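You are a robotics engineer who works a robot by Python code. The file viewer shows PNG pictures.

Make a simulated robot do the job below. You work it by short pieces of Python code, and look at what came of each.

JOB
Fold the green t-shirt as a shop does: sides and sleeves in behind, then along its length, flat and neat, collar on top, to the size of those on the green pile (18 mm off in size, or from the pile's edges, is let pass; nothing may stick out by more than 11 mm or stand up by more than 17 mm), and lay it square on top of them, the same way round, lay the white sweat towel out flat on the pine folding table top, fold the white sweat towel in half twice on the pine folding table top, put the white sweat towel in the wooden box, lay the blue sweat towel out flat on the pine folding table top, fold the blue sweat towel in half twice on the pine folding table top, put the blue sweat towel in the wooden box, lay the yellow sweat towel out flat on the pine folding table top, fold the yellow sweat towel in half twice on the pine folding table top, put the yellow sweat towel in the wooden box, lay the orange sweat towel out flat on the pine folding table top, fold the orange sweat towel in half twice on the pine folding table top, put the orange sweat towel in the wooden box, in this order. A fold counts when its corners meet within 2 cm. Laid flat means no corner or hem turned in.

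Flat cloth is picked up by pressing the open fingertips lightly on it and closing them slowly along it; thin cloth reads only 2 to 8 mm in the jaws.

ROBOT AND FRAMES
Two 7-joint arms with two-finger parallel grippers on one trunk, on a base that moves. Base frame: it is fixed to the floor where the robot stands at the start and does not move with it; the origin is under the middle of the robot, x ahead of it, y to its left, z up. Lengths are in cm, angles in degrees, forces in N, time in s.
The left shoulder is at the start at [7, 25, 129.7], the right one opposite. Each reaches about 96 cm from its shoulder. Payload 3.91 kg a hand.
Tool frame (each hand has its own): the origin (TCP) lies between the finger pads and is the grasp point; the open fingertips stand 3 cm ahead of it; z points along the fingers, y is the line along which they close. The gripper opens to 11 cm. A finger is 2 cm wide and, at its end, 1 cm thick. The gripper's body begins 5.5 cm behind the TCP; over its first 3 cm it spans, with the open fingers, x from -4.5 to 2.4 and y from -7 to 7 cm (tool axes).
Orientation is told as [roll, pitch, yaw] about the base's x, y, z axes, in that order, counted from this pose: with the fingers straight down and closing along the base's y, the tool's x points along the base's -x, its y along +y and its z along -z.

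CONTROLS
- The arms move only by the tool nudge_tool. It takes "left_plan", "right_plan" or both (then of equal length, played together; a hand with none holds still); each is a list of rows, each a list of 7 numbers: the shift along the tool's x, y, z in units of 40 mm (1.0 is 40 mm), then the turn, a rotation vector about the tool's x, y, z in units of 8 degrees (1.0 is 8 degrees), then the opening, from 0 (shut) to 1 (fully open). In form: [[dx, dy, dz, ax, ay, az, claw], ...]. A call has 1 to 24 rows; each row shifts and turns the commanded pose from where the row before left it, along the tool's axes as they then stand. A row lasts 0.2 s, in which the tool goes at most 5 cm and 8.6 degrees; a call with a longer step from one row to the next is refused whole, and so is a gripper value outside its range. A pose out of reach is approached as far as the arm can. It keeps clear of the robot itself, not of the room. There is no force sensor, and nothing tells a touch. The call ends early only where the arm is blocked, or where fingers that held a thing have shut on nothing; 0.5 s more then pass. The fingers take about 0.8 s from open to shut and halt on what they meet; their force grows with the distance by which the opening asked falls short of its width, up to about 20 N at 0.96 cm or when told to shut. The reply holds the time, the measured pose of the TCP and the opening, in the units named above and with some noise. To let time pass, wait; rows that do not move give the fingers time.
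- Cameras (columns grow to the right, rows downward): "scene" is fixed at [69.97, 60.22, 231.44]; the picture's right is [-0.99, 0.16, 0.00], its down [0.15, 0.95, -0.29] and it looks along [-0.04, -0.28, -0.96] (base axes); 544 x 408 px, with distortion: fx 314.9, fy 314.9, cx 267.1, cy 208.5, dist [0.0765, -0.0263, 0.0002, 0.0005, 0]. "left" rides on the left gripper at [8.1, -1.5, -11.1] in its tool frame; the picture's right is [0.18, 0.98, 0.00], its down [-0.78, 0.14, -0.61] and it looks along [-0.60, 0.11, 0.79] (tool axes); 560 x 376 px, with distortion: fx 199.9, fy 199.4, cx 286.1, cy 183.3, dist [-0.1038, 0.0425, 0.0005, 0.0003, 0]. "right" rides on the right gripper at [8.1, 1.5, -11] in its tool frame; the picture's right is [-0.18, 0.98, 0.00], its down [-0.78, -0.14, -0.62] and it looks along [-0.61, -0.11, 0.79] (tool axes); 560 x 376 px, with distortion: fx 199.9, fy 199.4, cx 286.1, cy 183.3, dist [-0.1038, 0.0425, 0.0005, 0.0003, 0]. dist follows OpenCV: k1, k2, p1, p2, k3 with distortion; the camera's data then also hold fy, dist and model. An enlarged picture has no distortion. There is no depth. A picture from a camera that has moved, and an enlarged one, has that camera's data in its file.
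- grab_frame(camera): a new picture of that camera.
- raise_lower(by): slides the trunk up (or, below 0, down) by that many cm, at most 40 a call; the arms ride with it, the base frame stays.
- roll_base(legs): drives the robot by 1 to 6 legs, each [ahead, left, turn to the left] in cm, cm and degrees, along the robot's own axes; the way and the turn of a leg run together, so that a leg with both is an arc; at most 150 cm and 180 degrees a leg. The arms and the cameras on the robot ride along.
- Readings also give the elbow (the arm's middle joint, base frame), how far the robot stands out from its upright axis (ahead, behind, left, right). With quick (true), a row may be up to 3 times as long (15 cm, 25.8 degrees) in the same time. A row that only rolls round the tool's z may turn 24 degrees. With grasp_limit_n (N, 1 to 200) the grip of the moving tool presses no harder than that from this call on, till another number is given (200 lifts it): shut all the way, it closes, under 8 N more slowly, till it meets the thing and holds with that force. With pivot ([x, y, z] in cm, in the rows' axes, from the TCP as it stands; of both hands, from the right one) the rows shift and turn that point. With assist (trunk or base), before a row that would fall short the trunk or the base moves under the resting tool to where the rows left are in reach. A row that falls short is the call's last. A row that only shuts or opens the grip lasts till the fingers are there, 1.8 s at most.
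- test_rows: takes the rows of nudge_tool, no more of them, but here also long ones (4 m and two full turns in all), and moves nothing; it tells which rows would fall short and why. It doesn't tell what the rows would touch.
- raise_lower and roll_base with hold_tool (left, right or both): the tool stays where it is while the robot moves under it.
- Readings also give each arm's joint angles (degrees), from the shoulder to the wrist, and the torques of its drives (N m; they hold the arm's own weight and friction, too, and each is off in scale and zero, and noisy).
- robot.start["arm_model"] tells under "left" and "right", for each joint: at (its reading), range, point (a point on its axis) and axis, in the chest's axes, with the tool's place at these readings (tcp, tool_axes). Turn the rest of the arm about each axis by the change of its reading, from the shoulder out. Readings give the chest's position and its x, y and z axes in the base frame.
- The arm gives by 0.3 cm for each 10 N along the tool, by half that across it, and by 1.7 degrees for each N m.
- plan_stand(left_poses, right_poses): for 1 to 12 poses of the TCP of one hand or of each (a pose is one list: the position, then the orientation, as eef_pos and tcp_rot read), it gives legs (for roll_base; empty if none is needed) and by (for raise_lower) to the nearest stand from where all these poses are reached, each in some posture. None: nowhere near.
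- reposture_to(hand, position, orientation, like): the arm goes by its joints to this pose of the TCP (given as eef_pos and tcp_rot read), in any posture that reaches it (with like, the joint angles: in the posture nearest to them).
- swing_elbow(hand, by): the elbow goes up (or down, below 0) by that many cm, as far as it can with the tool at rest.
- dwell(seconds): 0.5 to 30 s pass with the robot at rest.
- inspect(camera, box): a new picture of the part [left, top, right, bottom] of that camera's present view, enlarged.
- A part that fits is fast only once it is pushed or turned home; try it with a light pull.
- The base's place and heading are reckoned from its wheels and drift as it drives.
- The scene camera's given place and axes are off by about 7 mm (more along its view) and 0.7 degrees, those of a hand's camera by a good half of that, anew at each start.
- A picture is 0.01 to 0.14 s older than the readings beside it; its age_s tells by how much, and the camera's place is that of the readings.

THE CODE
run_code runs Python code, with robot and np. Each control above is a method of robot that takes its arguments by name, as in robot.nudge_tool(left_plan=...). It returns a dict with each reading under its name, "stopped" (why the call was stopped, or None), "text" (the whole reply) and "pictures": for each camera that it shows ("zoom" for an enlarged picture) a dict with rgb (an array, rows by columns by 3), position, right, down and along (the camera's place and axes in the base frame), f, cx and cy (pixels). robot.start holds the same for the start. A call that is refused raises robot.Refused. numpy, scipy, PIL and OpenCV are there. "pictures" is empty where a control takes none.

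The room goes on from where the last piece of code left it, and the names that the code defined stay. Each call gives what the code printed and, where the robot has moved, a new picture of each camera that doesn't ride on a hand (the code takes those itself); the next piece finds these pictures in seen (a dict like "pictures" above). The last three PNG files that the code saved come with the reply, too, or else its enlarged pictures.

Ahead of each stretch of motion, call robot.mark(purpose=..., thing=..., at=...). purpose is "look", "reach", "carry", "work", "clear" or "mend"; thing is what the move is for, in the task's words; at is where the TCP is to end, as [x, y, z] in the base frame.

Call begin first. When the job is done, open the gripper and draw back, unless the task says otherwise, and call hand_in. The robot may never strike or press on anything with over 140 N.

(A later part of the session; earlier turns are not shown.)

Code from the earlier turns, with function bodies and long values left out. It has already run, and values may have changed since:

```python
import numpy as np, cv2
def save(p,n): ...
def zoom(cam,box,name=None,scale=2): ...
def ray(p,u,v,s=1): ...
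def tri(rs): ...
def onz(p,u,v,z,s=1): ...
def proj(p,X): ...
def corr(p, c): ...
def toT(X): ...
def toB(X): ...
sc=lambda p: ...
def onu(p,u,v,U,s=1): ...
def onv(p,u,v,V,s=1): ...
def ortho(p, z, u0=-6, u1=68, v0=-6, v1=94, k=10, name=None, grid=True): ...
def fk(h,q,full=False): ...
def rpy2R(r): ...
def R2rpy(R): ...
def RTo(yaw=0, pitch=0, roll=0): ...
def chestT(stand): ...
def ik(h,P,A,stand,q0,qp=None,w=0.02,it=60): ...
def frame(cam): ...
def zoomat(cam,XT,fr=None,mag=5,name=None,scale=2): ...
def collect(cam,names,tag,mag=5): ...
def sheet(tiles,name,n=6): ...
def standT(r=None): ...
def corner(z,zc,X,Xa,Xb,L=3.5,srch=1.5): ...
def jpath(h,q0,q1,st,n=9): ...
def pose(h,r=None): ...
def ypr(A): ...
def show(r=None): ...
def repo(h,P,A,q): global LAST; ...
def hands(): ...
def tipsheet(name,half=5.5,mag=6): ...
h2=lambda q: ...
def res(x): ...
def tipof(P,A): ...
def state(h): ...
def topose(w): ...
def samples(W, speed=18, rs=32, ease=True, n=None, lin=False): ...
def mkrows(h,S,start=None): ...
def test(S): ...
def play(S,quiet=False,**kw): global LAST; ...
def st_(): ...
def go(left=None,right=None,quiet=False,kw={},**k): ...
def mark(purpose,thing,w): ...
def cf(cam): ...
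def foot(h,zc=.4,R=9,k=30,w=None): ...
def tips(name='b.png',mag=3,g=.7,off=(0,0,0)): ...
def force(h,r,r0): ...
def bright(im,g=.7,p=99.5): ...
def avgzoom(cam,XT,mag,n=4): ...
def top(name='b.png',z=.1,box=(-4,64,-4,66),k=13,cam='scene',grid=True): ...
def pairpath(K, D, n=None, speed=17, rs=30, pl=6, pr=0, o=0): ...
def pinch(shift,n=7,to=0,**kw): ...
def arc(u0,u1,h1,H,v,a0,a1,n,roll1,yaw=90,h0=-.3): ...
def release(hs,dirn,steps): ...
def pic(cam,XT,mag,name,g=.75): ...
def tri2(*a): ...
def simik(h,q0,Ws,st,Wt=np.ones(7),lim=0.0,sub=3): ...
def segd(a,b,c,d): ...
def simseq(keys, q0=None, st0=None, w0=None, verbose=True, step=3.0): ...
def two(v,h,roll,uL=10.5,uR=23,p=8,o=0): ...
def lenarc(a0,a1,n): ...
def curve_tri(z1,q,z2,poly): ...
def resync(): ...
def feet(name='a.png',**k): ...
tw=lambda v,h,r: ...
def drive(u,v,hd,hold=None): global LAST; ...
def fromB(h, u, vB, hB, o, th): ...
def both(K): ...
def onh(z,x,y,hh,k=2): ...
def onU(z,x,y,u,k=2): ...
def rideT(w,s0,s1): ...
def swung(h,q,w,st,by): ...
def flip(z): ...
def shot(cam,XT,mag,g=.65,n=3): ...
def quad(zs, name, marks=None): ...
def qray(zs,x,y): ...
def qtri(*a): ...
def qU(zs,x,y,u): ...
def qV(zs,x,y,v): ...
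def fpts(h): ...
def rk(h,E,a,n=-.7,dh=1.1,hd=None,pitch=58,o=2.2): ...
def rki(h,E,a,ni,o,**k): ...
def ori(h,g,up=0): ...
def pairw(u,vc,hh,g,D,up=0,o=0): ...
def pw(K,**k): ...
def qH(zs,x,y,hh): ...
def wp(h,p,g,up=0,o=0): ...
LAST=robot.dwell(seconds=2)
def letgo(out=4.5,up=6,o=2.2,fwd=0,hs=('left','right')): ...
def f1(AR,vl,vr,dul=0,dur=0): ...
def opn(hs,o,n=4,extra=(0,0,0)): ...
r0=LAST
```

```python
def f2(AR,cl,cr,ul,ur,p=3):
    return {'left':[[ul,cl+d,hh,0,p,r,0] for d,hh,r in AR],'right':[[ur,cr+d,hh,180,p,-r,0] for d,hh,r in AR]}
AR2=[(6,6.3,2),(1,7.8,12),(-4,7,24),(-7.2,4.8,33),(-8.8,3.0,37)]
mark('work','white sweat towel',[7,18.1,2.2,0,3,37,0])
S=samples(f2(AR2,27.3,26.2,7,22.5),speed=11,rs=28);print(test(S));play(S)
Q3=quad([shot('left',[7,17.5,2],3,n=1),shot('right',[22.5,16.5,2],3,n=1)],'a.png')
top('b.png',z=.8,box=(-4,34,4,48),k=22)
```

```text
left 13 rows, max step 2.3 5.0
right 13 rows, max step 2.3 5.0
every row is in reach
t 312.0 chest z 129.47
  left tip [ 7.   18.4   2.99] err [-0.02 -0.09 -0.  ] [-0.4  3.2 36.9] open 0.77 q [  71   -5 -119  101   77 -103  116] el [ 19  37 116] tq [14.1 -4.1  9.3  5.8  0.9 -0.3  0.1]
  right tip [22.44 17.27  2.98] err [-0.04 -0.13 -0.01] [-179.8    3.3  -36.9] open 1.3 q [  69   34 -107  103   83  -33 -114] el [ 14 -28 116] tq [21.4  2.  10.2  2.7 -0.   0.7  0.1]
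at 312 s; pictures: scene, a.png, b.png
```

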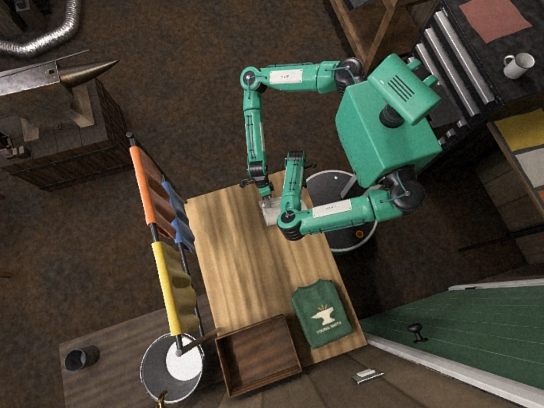

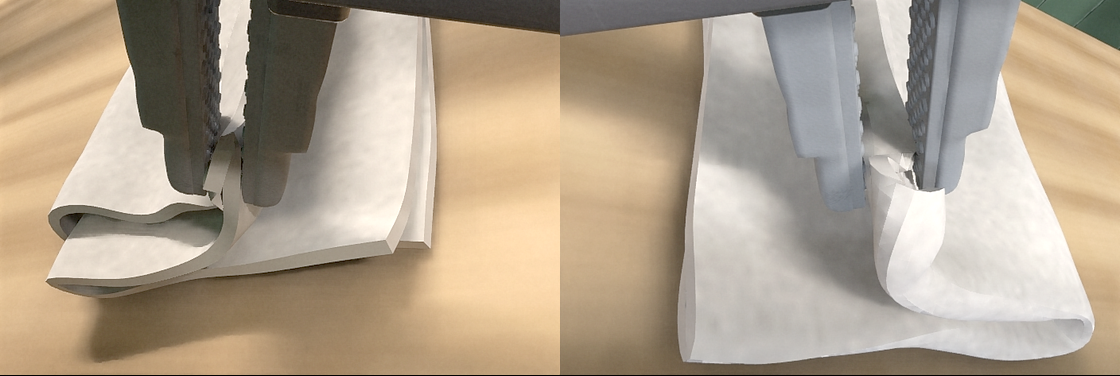

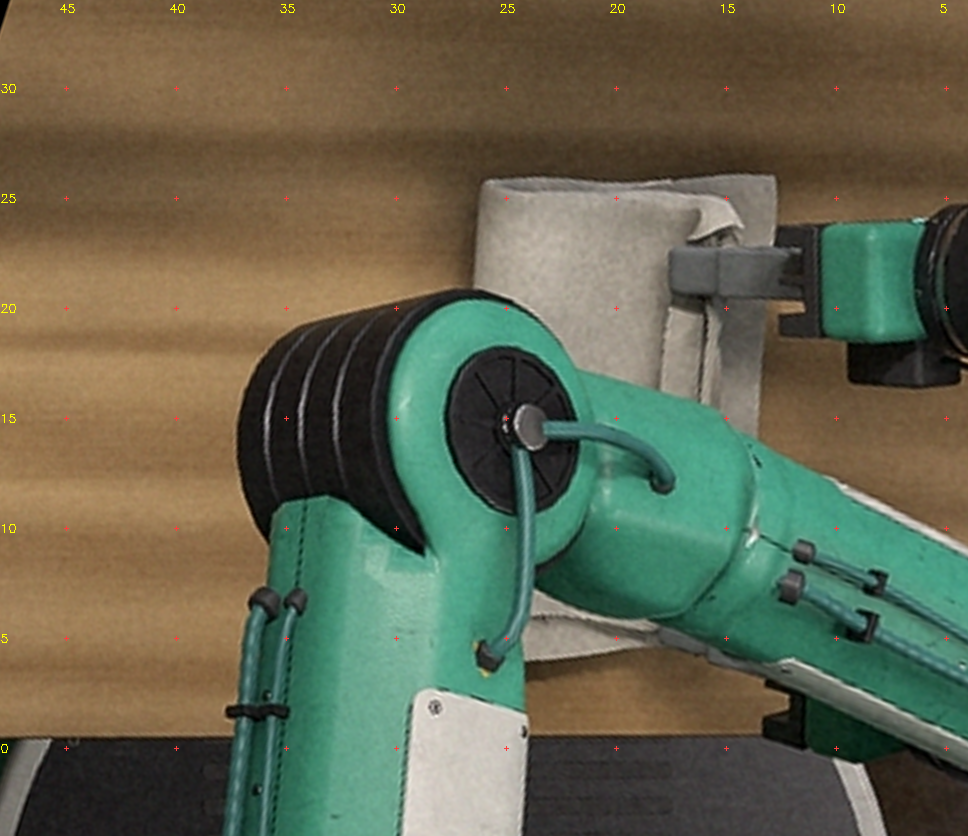

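```python
print('bottom',qH(Q3,428,243,-.1),qH(Q3,434,130,-.1),'top',qH(Q3,390,243,.6),qH(Q3,390,243,1.),qH(Q3,415,140,.5))
print('far',qH(Q3,686,358,1.),qH(Q3,690,250,.7),qH(Q3,700,100,.5))
Q4=quad([shot('left',[7,18,3],6,n=2),shot('right',[22.5,17,3],6,n=2)],'a.png')
```

```text
bottom [ 5.71 13.88 -0.1 ] [ 9.31 13.65 -0.1 ] top [ 5.42 14.59  0.6 ] [ 5.2 14.4  1. ] [ 8.6  13.97  0.5 ]
far [26.94 12.5   1.  ] [24.41 12.68  0.7 ] [19.45 13.    0.5 ]
at 312 s; pictures: a.png
```

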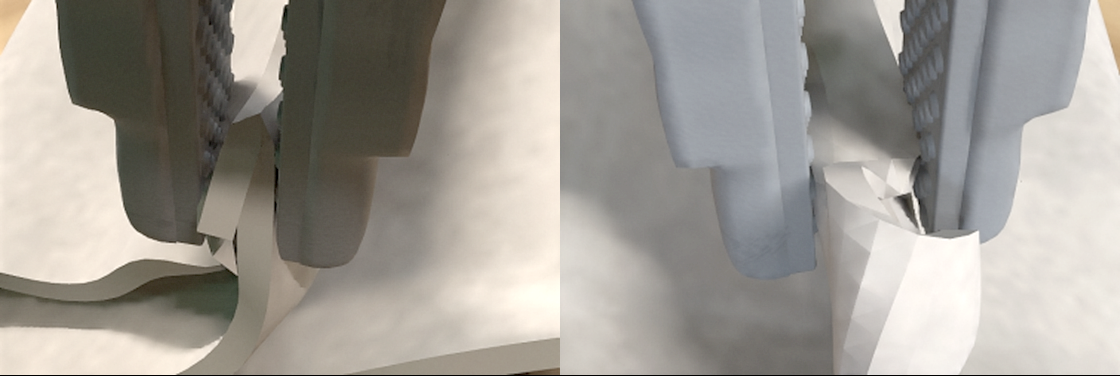

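```python
go(left=[[7.1,18.1,2.0,0,3,38,0]],right=[[22.7,16.4,2.1,180,3,-38,0]],speed=5,quiet=True)
play(opn(('left','right'),4.2))
Q3=quad([shot('left',[7,17.5,2],3,n=1),shot('right',[22.5,16.5,2],3,n=1)],'a.png')
```

```text
t 315.2 chest z 129.48
  left tip [ 6.9  19.56  3.04] err [-0.15  0.11 -0.02] [-0.2  3.  38. ] open 4.18 q [  71   -4 -120  102   77 -104  116] el [ 19  37 116] tq [15.1 -2.9  8.8  4.8  0.2 -0.8  0.1]
  right tip [22.74 17.62  2.95] err [ 0.    0.06 -0.05] [-179.8    3.   -38.3] open 4.16 q [  68   34 -106  102   84  -32 -116] el [ 14 -28 116] tq [19.5  1.5  9.5  3.8  0.2  0.6  0.1]
at 315 s; pictures: scene, a.png
```

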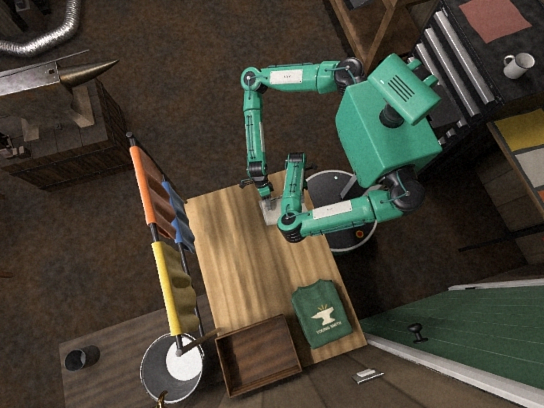

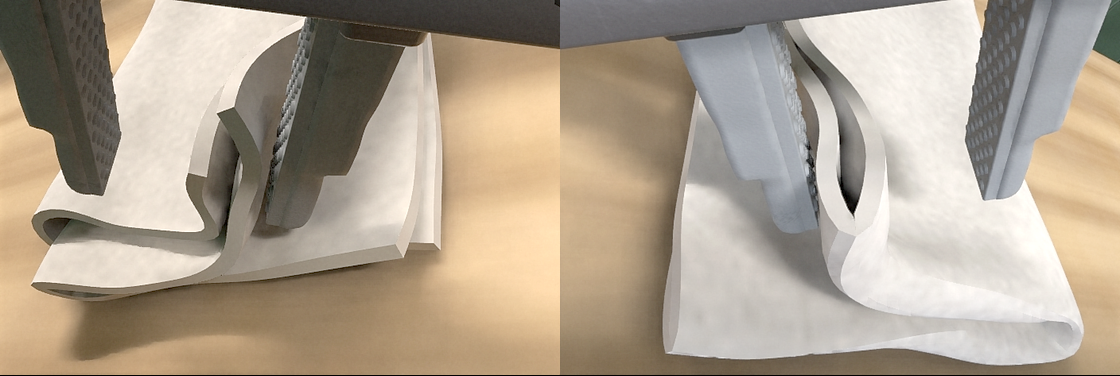

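```python
mark('clear','white sweat towel',[7,10,5,0,3,32,2.5])
go(left=[[7,17.3,3.0,0,3,38,3.8],[7,14.8,2.6,0,3,38,2.6],[7,12.3,2.5,0,3,37,2.2],[7,10,5,0,3,32,2.5]],right=[[22.7,15.5,3.0,180,3,-38,3.8],[22.7,13,2.8,180,3,-38,2.8],[22.7,10.5,2.8,180,3,-37,2.4],[22.7,8.3,5,180,3,-32,2.5]],speed=7)
Q3=quad([shot('left',[7,17.5,1],3,n=1),shot('right',[22.5,16.5,1],3,n=1)],'a.png')
top('b.png',z=.8,box=(-4,34,4,48),k=22)
```

```text
t 318.1 chest z 129.54
  left tip [ 6.88 10.14  4.96] err [-0.13  0.13 -0.05] [-0.2  3.1 32.3] open 2.31 q [  70  -13 -114   94   78 -104  114] el [ 18  32 116] tq [14.7 -4.8 10.   3.4  0.2 -0.8  0. ]
  right tip [22.74  8.34  4.91] err [ 0.05  0.04 -0.09] [179.9   3.3 -32. ] open 2.38 q [  73   44 -109  108   87  -38 -121] el [ 11 -34 120] tq [18.9  1.4  9.3  2.8  0.3  0.4  0.1]
at 318 s; pictures: scene, a.png, b.png
```

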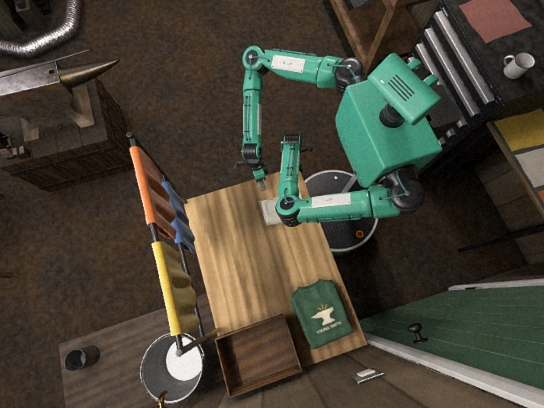

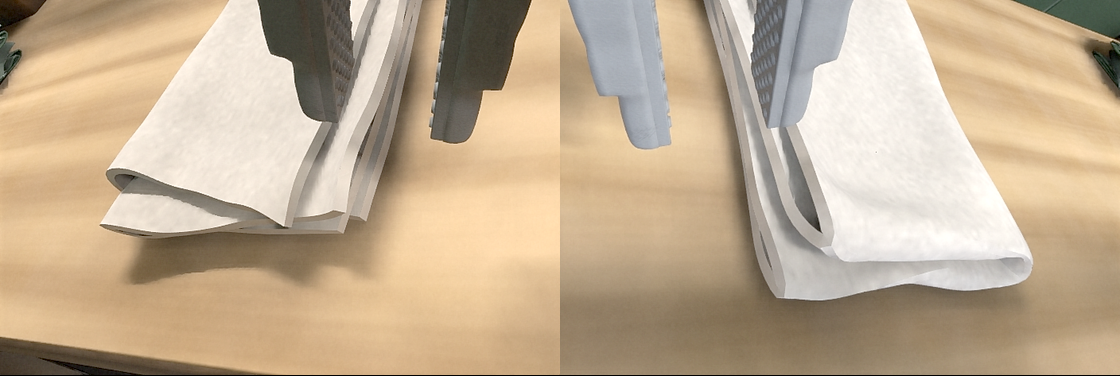

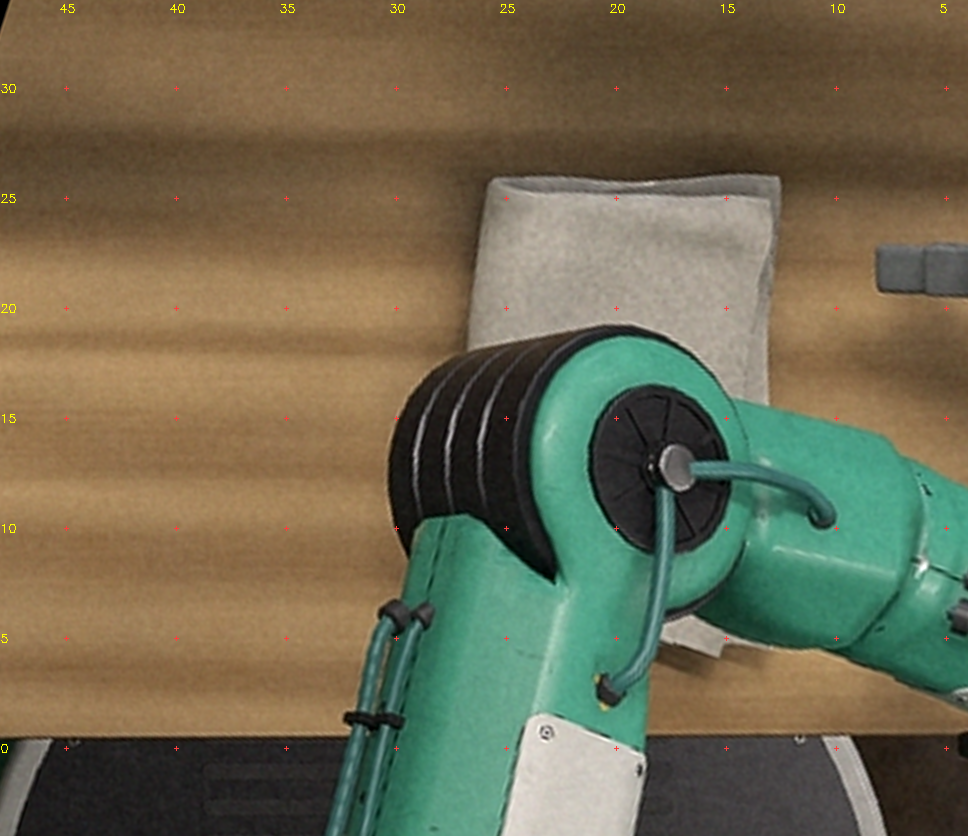

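```python
QA=quad([shot('left',[5.5,15,1],7,n=3)],'t.png')
mark('mend','white sweat towel',[8.3,19.5,1,0,3,8,0])
go(left=[[7.6,15,5.5,0,3,18,1],[8.2,19.8,3.6,0,3,6,0]],right=[[25,5,9,160,3,-20,2.5],[28,2,13,140,6,-8,3]],speed=12)
QB=quad([QA[0],shot('left',[5.5,15,1],6,n=3),shot('scene',[5.5,15,1],14),shot('right',[6,15,1],6)],'a.png')
top('b.png',z=1.2,box=(-4,34,4,48),k=22)
```

```text
t 320.6 chest z 129.57
  left tip [ 8.1  19.91  3.59] err [-0.11  0.1  -0.01] [-0.1  3.1  6.2] open 0.0 q [  72   15 -115  120   58  -82  113] el [ 19  51 117] tq [15.8 -1.1  9.   5.4 -0.  -0.2  0.1]
  right tip [28.05  2.07 12.9 ] err [ 0.08  0.07 -0.1 ] [139.8   6.3  -7.7] open 2.88 q [  86   43 -107  109   84  -63  -72] el [ 13 -34 127] tq [19.9 -0.1 10.1  0.9  0.1  0.1  0. ]
at 321 s; pictures: scene, t.png, a.png, b.png
```

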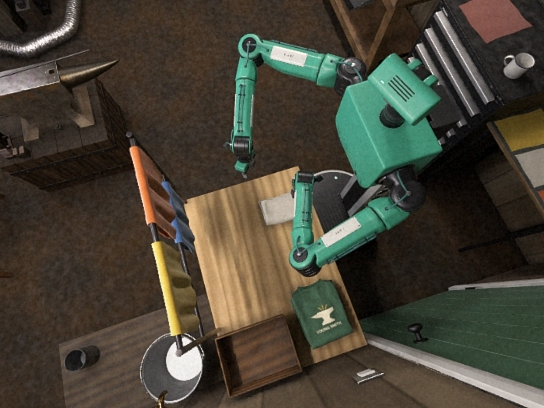

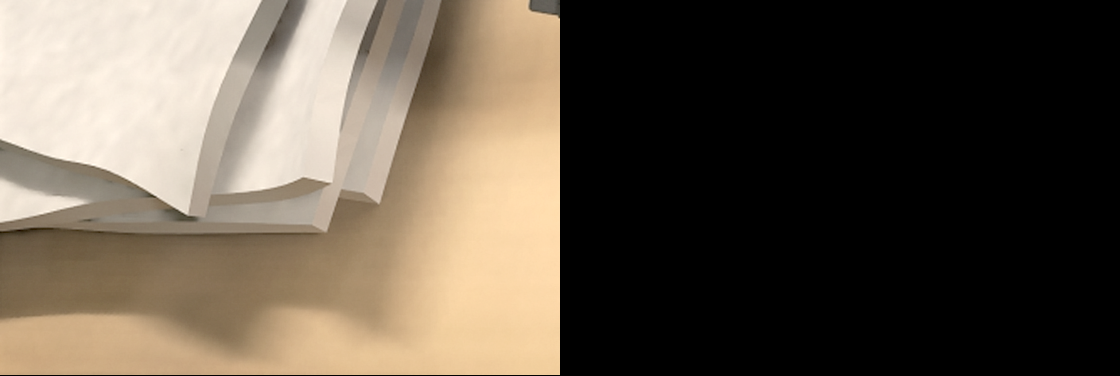

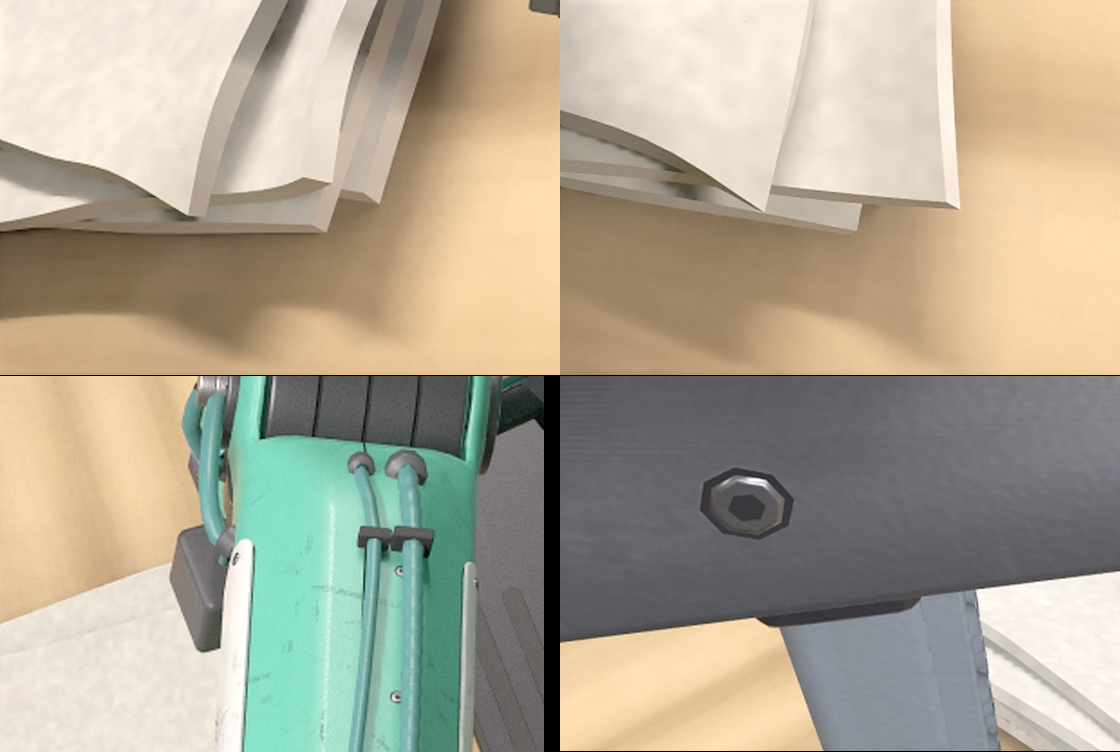

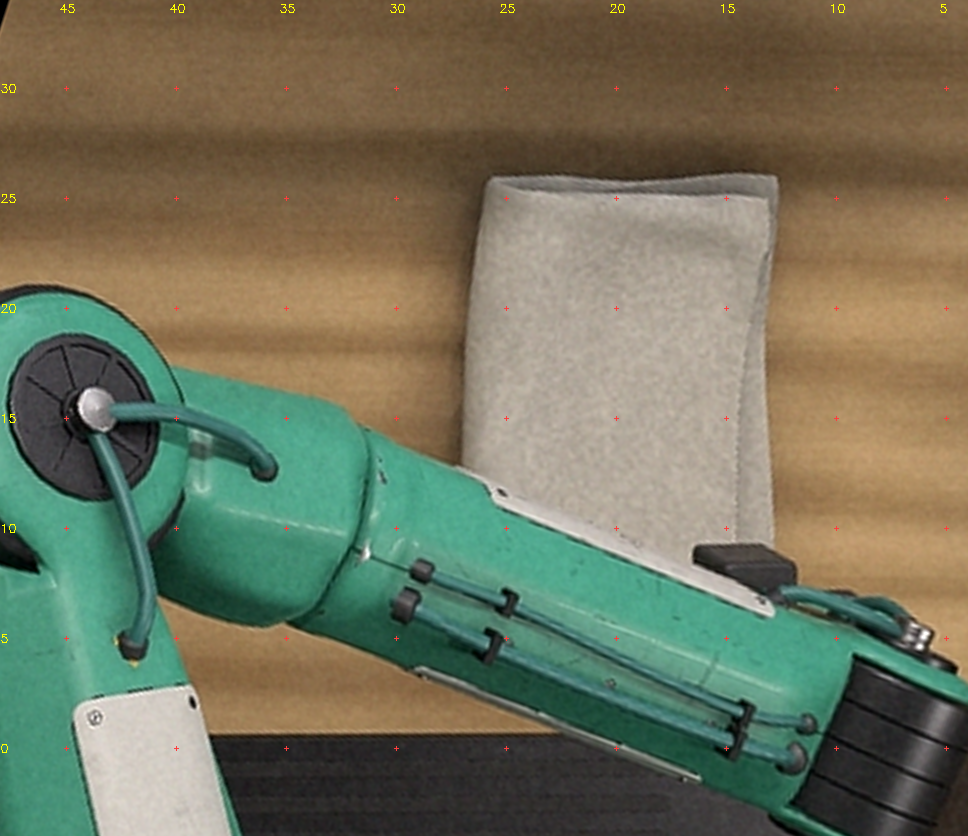

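```python
print('L4',qtri((QB,(191,215)),(QB,(763,210))))
print('L3 top',qtri((QB,(304,178)),(QB,(944,196))),'bot',qtri((QB,(332,183)),(QB,(959,209))))
print('L2 top',qtri((QB,(312,223)),(QB,(846,225))),'bot',qtri((QB,(326,232)),(QB,(856,234))))
print('L1',qH(QB,364,194,-.1),qH(QB,380,204,-.45))
```

```text
L4 (array([ 4.68, 15.94,  1.65]), array([0.01, 0.01]))
L3 top (array([ 5.08, 13.7 ,  1.96]), array([0.03, 0.03])) bot (array([ 5.11, 13.45,  1.63]), array([0.01, 0.01]))
L2 top (array([ 5.11, 14.7 ,  0.37]), array([0., 0.])) bot (array([ 5.05, 14.54,  0.19]), array([0.01, 0.01]))
L1 [ 5.77 14.23 -0.1 ] [ 5.76 14.15 -0.45]
at 321 s; pictures: none, as the robot has not moved
```

```python
r0=LAST
go(left=[[7.76,16.03,3.0,15,0,4.5,3.6],[7.76,16.03,.55,15,0,4.5,3.6]],speed=6)
print(round(force('left',LAST,r0),1))
Q3=quad([shot('left',[7,16,1],4.5,n=1)],'t.png')
y=np.array([-.259,.966])
pinch({'left':[*(-.75*y),0]},n=5,to=2.1)
print(round(force('left',LAST,r0),1))
Q3=quad([Q3[0],shot('left',[7,16,1],4.5,n=1)],'a.png')
```

```text
t 322.6 chest z 129.58
  left tip [ 7.69 16.13  0.62] err [-0.07  0.08  0.07] [14.9 -0.   5. ] open 3.45 q [  67   12 -112  112   60  -80  123] el [ 18  49 113] tq [14.7 -2.5  8.2  5.1 -0.2  0.3  0. ]
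  right tip [28.05  2.07 12.89] err [ 0.08  0.07 -0.11] [139.9   6.3  -7.7] open 2.88 q [  86   43 -107  109   84  -63  -72] el [ 13 -34 127] tq [19.8 -0.4 10.1  0.9  0.2  0.2  0. ]
2.2
t 324.0 chest z 129.58
  left tip [ 7.85 15.44  0.64] err [-0.09  0.13  0.09] [15.  -0.1  4.6] open 2.2 q [  66   11 -112  112   60  -80  123] el [ 18  48 113] tq [14.4 -2.3  9.   4.6 -0.3  0.6 -0. ]
  right tip [28.05  2.08 12.9 ] err [ 0.07  0.08 -0.1 ] [139.9   6.3  -7.7] open 2.88 q [  86   43 -107  109   84  -63  -72] el [ 13 -34 127] tq [20.4  0.6 10.4  1.3  0.1  0.2 -0. ]
2.2
at 324 s; pictures: scene, t.png, a.png
```

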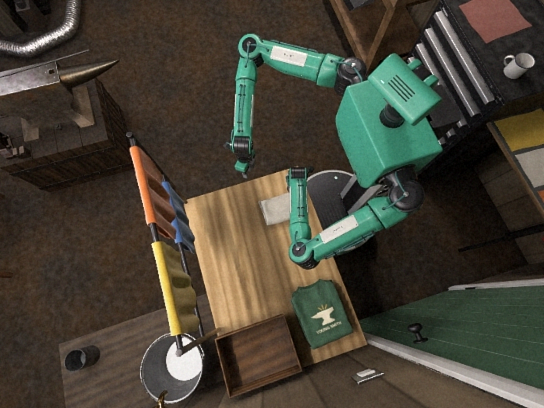

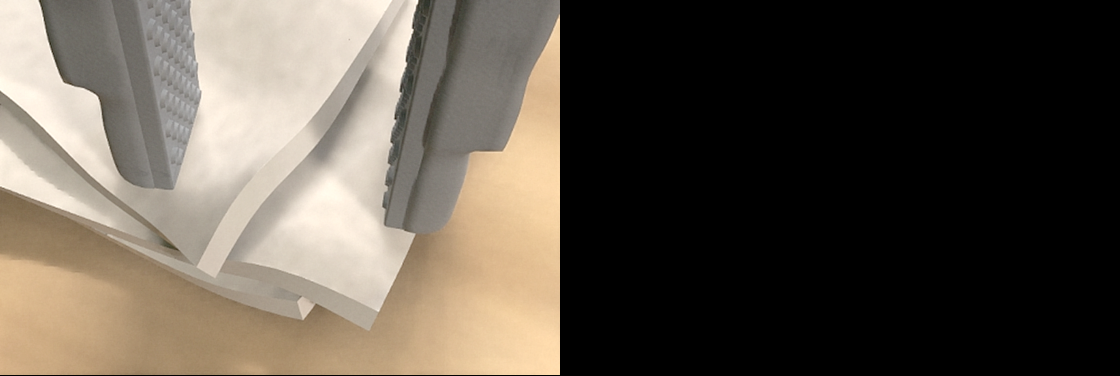

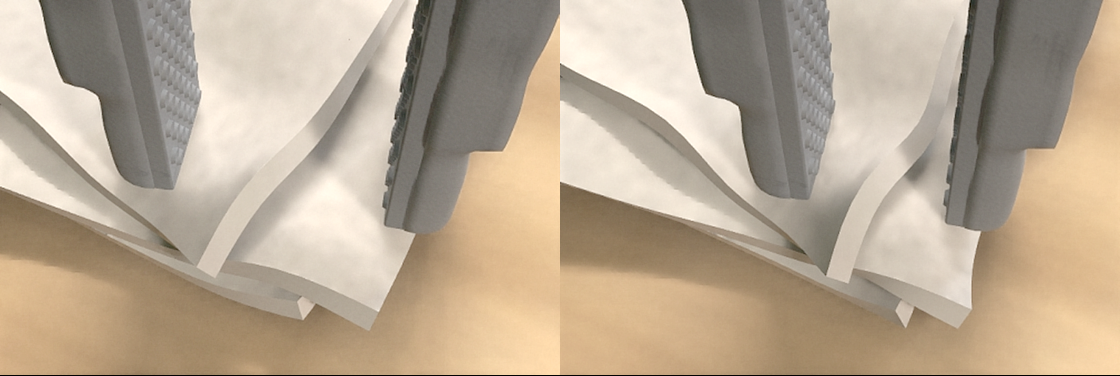

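```python
go(left=[[7.9,15.4,4,12,0,6,2.4]],speed=6)
QA=quad([shot('left',[5.5,14.5,1],6,n=3)],'t.png')
go(left=[[12,22,5.5,4,0,-8,4]],speed=12)
QB=quad([QA[0],shot('left',[5.5,14.5,1],6,n=3)],'a.png')
top('b.png',z=1.2,box=(-4,34,4,48),k=22)
```

```text
t 325.6 chest z 129.52
  left tip [ 7.78 15.53  3.89] err [-0.1   0.12 -0.11] [12.1 -0.2  6.1] open 2.42 q [  70   11 -110  114   64  -83  122] el [ 19  48 115] tq [16.  -1.9  9.6  5.7  0.   0.   0.1]
  right tip [28.06  2.06 12.89] err [ 0.08  0.06 -0.11] [139.9   6.3  -7.7] open 2.88 q [  86   43 -107  109   84  -63  -72] el [ 13 -34 127] tq [20.6  0.8 10.3  1.5  0.2  0.1  0. ]
t 327.3 chest z 129.53
  left tip [11.95 22.08  5.49] err [-0.05  0.07 -0.01] [ 3.9  0.1 -7.9] open 3.89 q [  72   30 -110  123   58  -68  104] el [ 15  60 118] tq [14.9  1.2  8.6  5.4 -0.3  0.4 -0. ]
  right tip [28.06  2.09 12.9 ] err [ 0.08  0.09 -0.1 ] [139.9   6.3  -7.7] open 2.88 q [  86   43 -107  109   84  -63  -72] el [ 13 -34 127] tq [20.9 -0.1 10.   0.9  0.1  0.2  0. ]
at 327 s; pictures: scene, t.png, a.png, b.png
```

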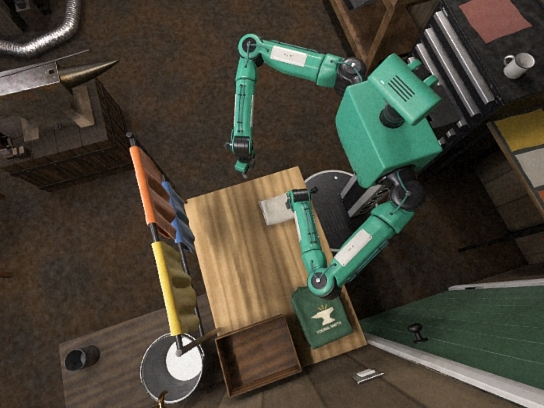

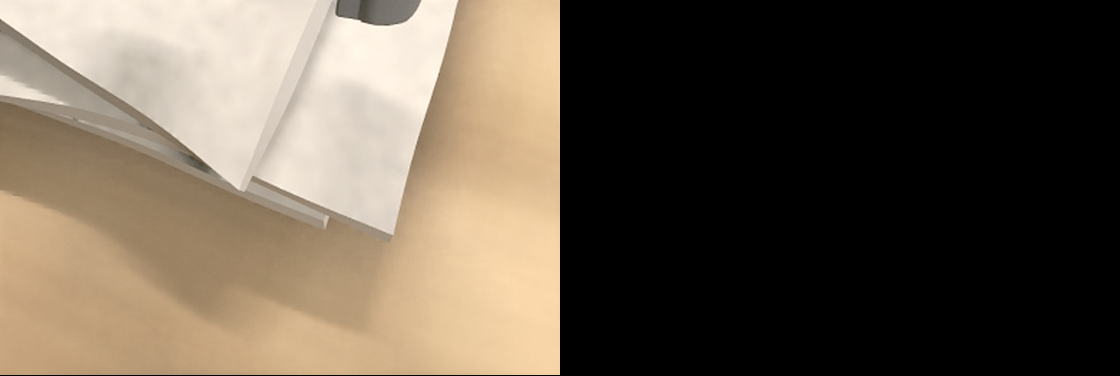

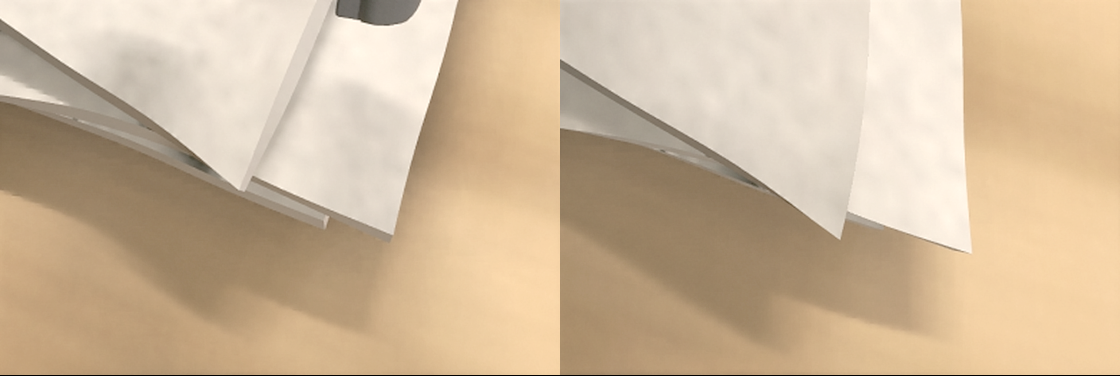

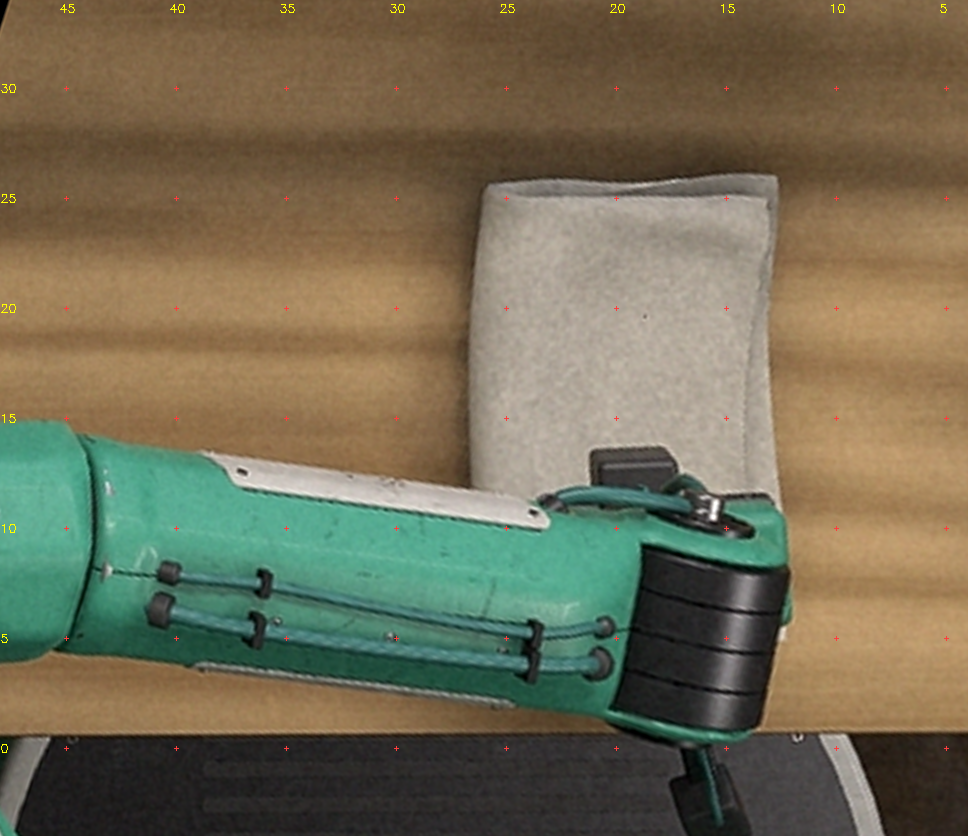

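```python
print('L4',qtri((QB,(242,190)),(QB,(840,239))))
print('L3',qtri((QB,(393,236)),(QB,(971,253))))
print('L2',qH(QB,324,222,.35))
```

```text
L4 (array([ 4.88, 14.71,  1.92]), array([0.05, 0.05]))
L3 (array([ 5.22, 12.59,  1.35]), array([0.03, 0.03]))
L2 [ 5.36 13.7   0.35]
at 327 s; pictures: none, as the robot has not moved
```

```python
mark('mend','white sweat towel',[13,15.4,.6,0,0,3,5])
go(left=[[13,15.3,3.6,0,0,3,5]],speed=12)
sheet([foot('left',zc=.8)[:538,:538]],'a.png',1)
Q3=quad([shot('left',[13,14,1],5,n=2),shot('right',[13,14,1],5,n=2)],'b.png')
```

```text
t 329.1 chest z 129.51
  left tip [12.9  15.35  3.54] err [-0.1   0.05 -0.06] [0.  0.  3.1] open 5.1 q [  73   12 -111  110   66  -77  104] el [ 19  49 117] tq [16.3 -0.7  9.8  4.9 -0.2  0.1 -0. ]
  right tip [28.06  2.07 12.9 ] err [ 0.09  0.07 -0.1 ] [139.9   6.3  -7.7] open 2.88 q [  86   43 -107  109   84  -63  -72] el [ 13 -34 127] tq [20.3  0.4  9.8  0.7  0.2  0.2  0. ]
at 329 s; pictures: scene, a.png, b.png
```

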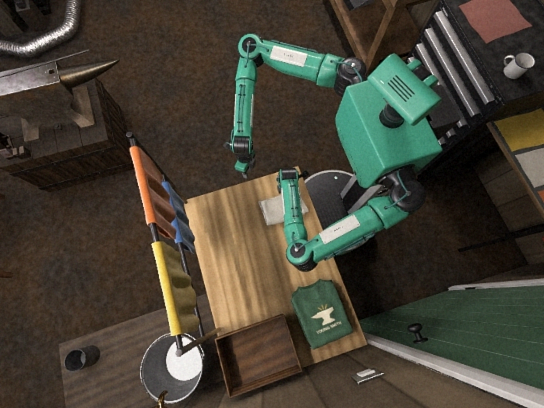

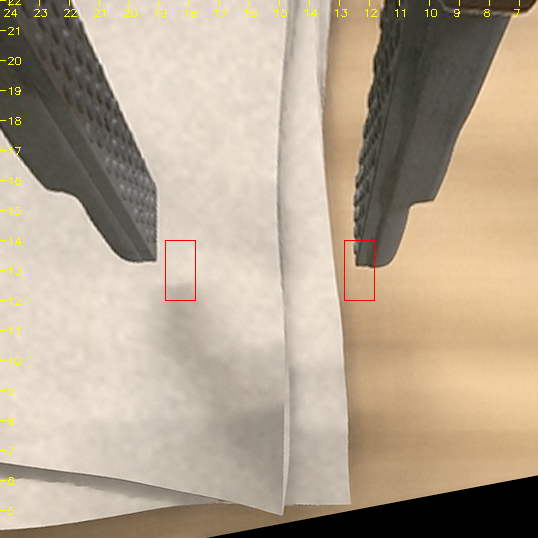

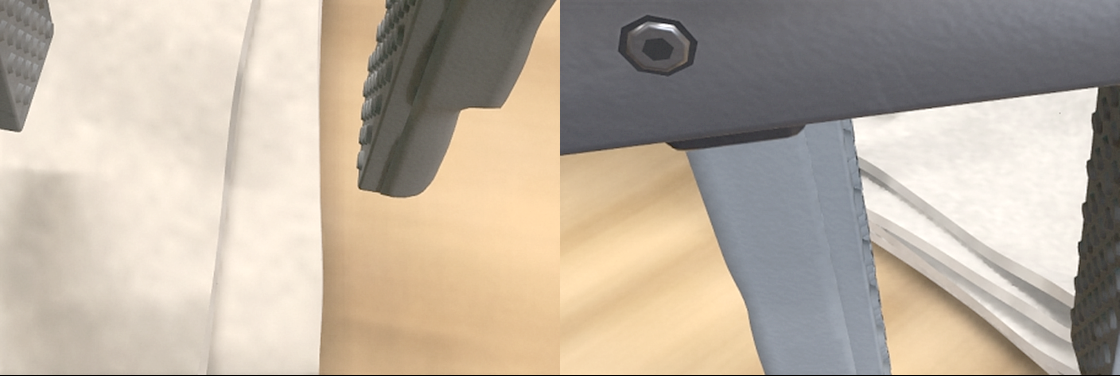

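```python
r0=LAST
go(left=[[13,15.95,2.5,0,0,2,6],[13,15.95,.58,0,0,2,6]],speed=5,quiet=True)
pinch({'left':[0,1.5,.03]},n=6,to=3.0)
print(round(force('left',LAST,r0),1))
Q3=quad([shot('left',[12,17,1.5],3,n=1),shot('right',[13,16,1.5],4,n=1)],'a.png')
```

```text
t 332.1 chest z 129.51
  left tip [12.88 17.45  0.74] err [-0.11 -0.01  0.13] [-0.4 -0.1  2.3] open 2.99 q [  71   16 -113  110   62  -74  102] el [ 18  51 116] tq [15.6  0.2  8.   4.4 -0.2 -0.1  0. ]
  right tip [28.06  2.04 12.89] err [ 0.08  0.04 -0.11] [139.9   6.3  -7.7] open 2.88 q [  86   43 -107  109   84  -63  -72] el [ 13 -34 127] tq [20.7  0.8  9.8  1.5  0.1  0.2  0.1]
4.1
at 332 s; pictures: scene, a.png
```

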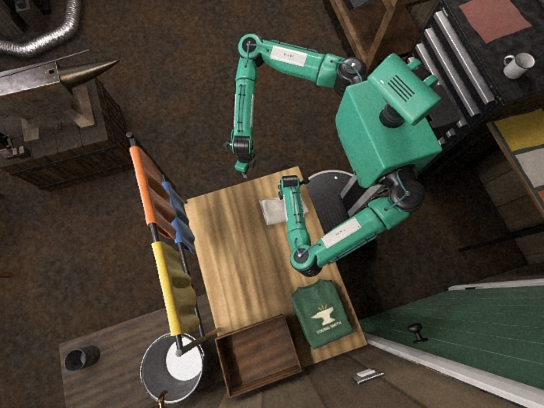

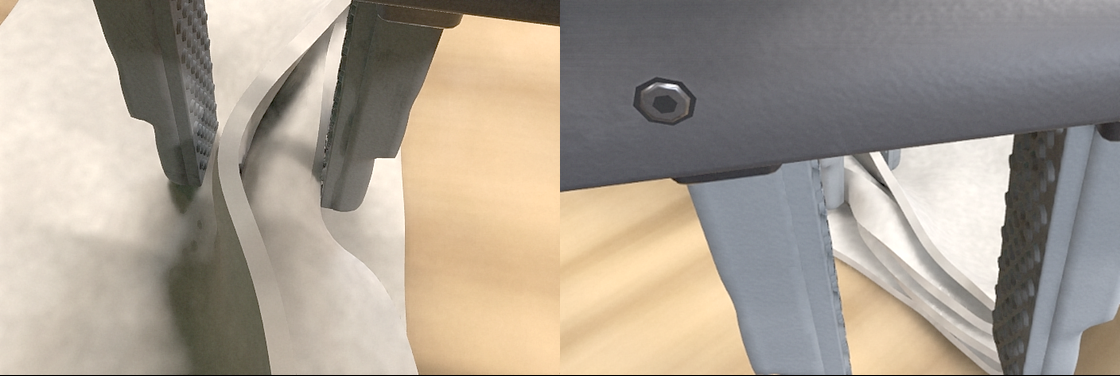

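```python
pinch({'left':[0,.9,.1]},n=4,to=0)
go(left=[[13,19.5,4,0,0,0,0],[13,23,7,0,0,-10,0],[13,28,7.6,0,0,-20,0],[13,33,5.5,0,0,-30,0],[13,36.3,2.0,0,0,-36,0]],speed=11,rs=28)
Q3=quad([shot('left',[11,33,1.5],2.2,n=1),shot('right',[15,28,1.5],2,n=1)],'a.png')
top('b.png',z=.5,box=(-4,34,4,48),k=22)
```

```text
t 333.5 chest z 129.61
  left tip [12.91 18.37  0.82] err [-0.08  0.01  0.11] [-0.3 -0.1  2.2] open 1.25 q [  71   17 -114  111   62  -73  102] el [ 18  52 116] tq [16.4 -0.1  7.8  4.3 -0.1 -0.2  0.1]
  right tip [28.05  2.07 12.9 ] err [ 0.08  0.07 -0.1 ] [139.9   6.3  -7.7] open 2.88 q [  86   43 -107  109   84  -63  -72] el [ 13 -34 127] tq [20.8  0.6  9.9  1.   0.   0.1  0.1]
t 337.2 chest z 129.46
  left tip [12.99 36.32  2.02] err [-0.01  0.01  0.03] [ -0.1   0.1 -35.7] open 1.21 q [  68   63 -116  118   84  -27   45] el [ -1  77 121] tq [11.5  4.4  7.8  6.   0.1  0.5  0.1]
  right tip [28.07  2.19 12.88] err [ 0.09  0.19 -0.11] [139.9   6.2  -7.7] open 2.88 q [  86   43 -107  109   84  -63  -72] el [ 13 -34 127] tq [20.4  0.  10.3  0.7  0.2  0.2  0. ]
at 337 s; pictures: scene, a.png, b.png
```

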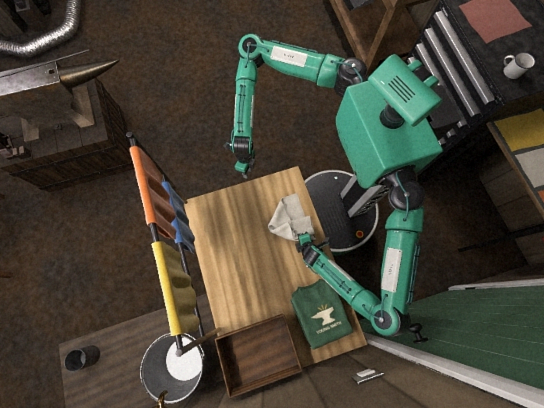

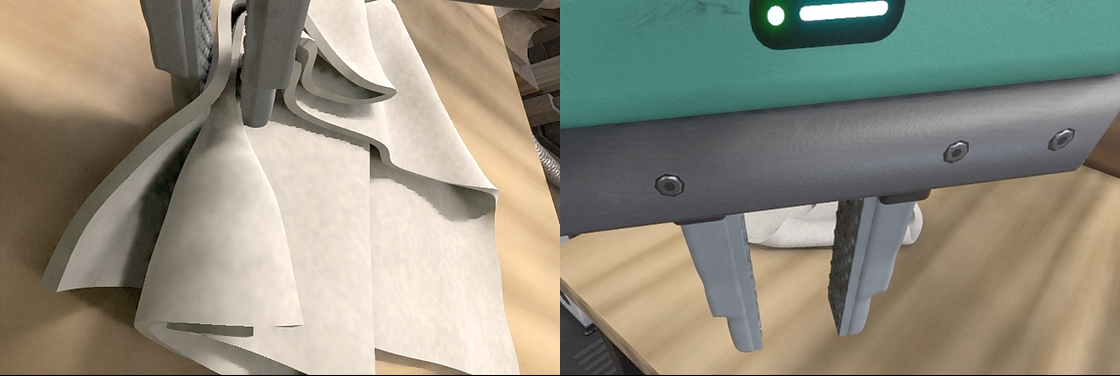

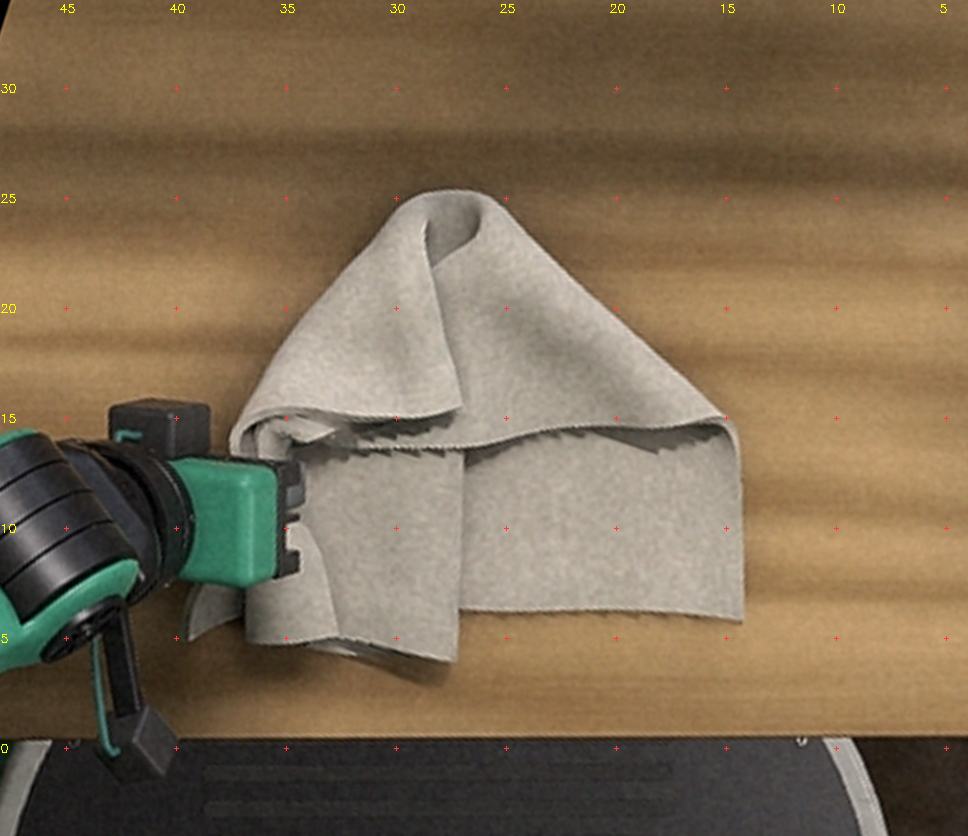

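```python
mark('mend','white sweat towel',[13,17.5,1.8,0,0,25,0])
go(left=[[13,33,5.5,0,0,-28,0],[13,28,7.8,0,0,-15,0],[13,22.5,7,0,0,3,0],[13,18.8,4.5,0,0,18,0],[13,17.2,2.0,0,0,28,0]],speed=11,rs=28)
Q3=quad([shot('left',[11,18,1.5],2.2,n=1),shot('right',[15,18,1.5],2.5,n=1)],'a.png')
top('b.png',z=.5,box=(-4,34,4,48),k=22)
```

```text
t 340.8 chest z 129.53
  left tip [12.89 17.14  2.07] err [-0.12 -0.05  0.07] [-0.2  0.1 27.9] open 1.08 q [  74   -1 -117   97   76  -94  104] el [ 20  40 117] tq [17.1 -2.1  9.9  4.   0.1 -0.5 -0. ]
  right tip [28.06  2.07 12.87] err [ 0.09  0.07 -0.13] [139.9   6.3  -7.7] open 2.88 q [  86   43 -107  109   84  -63  -72] el [ 13 -34 127] tq [20.3  0.8 10.   0.9  0.1  0.2 -0. ]
at 342 s; pictures: scene, a.png, b.png
```

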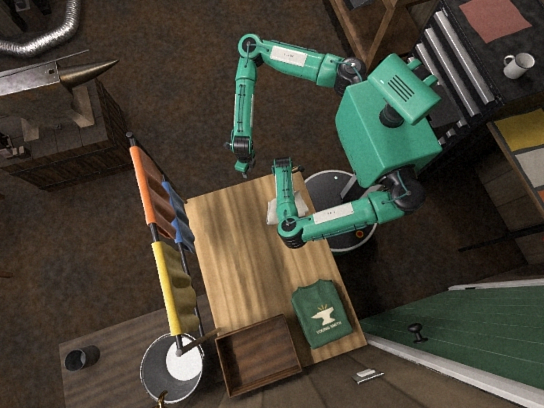

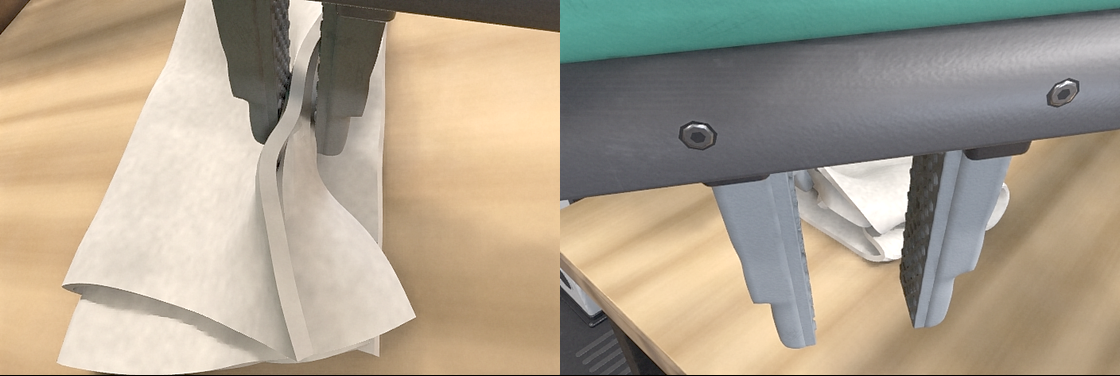

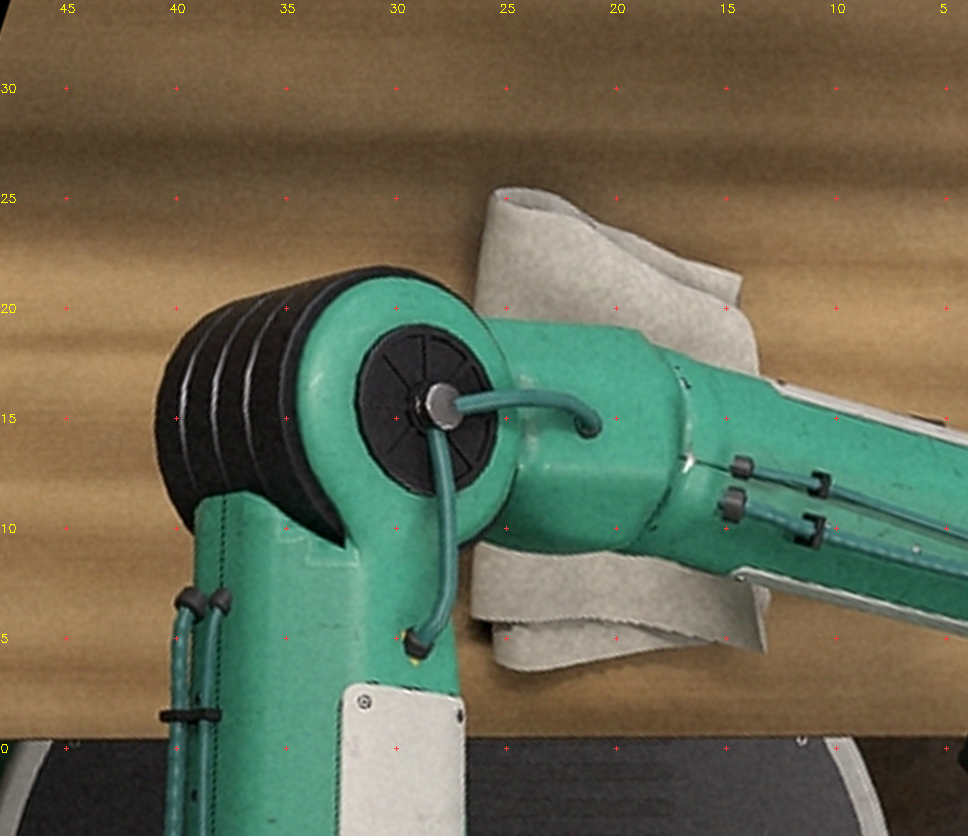

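```python
play(opn(('left',),3.6),quiet=True)
go(left=[[13,15.5,2.9,0,0,28,3.6],[13,12,3.2,0,0,26,3.2],[12,11,8,0,0,15,3],[9,24,12,0,0,-18,3]],speed=13)
Q3=quad([shot('left',[8,18,1],2.6,n=1),shot('right',[20,16,1.5],2.5,n=1)],'a.png')
top('b.png',z=.8,box=(-4,34,4,48),k=22)
```

```text
t 347.1 chest z 129.6
  left tip [ 8.91 24.12 12.06] err [-0.09  0.11  0.06] [ -0.1   0.1 -17.9] open 3.08 q [  75   41 -106  136   60  -63   98] el [ 12  67 121] tq [14.3  1.1  8.1  5.3  0.   0.4  0.1]
  right tip [28.08  2.12 12.86] err [ 0.1   0.12 -0.14] [139.9   6.3  -7.7] open 2.88 q [  86   43 -107  109   84  -63  -72] el [ 13 -34 127] tq [20.9  0.3 10.2  1.3  0.1  0.2  0.1]
at 347 s; pictures: scene, a.png, b.png
```

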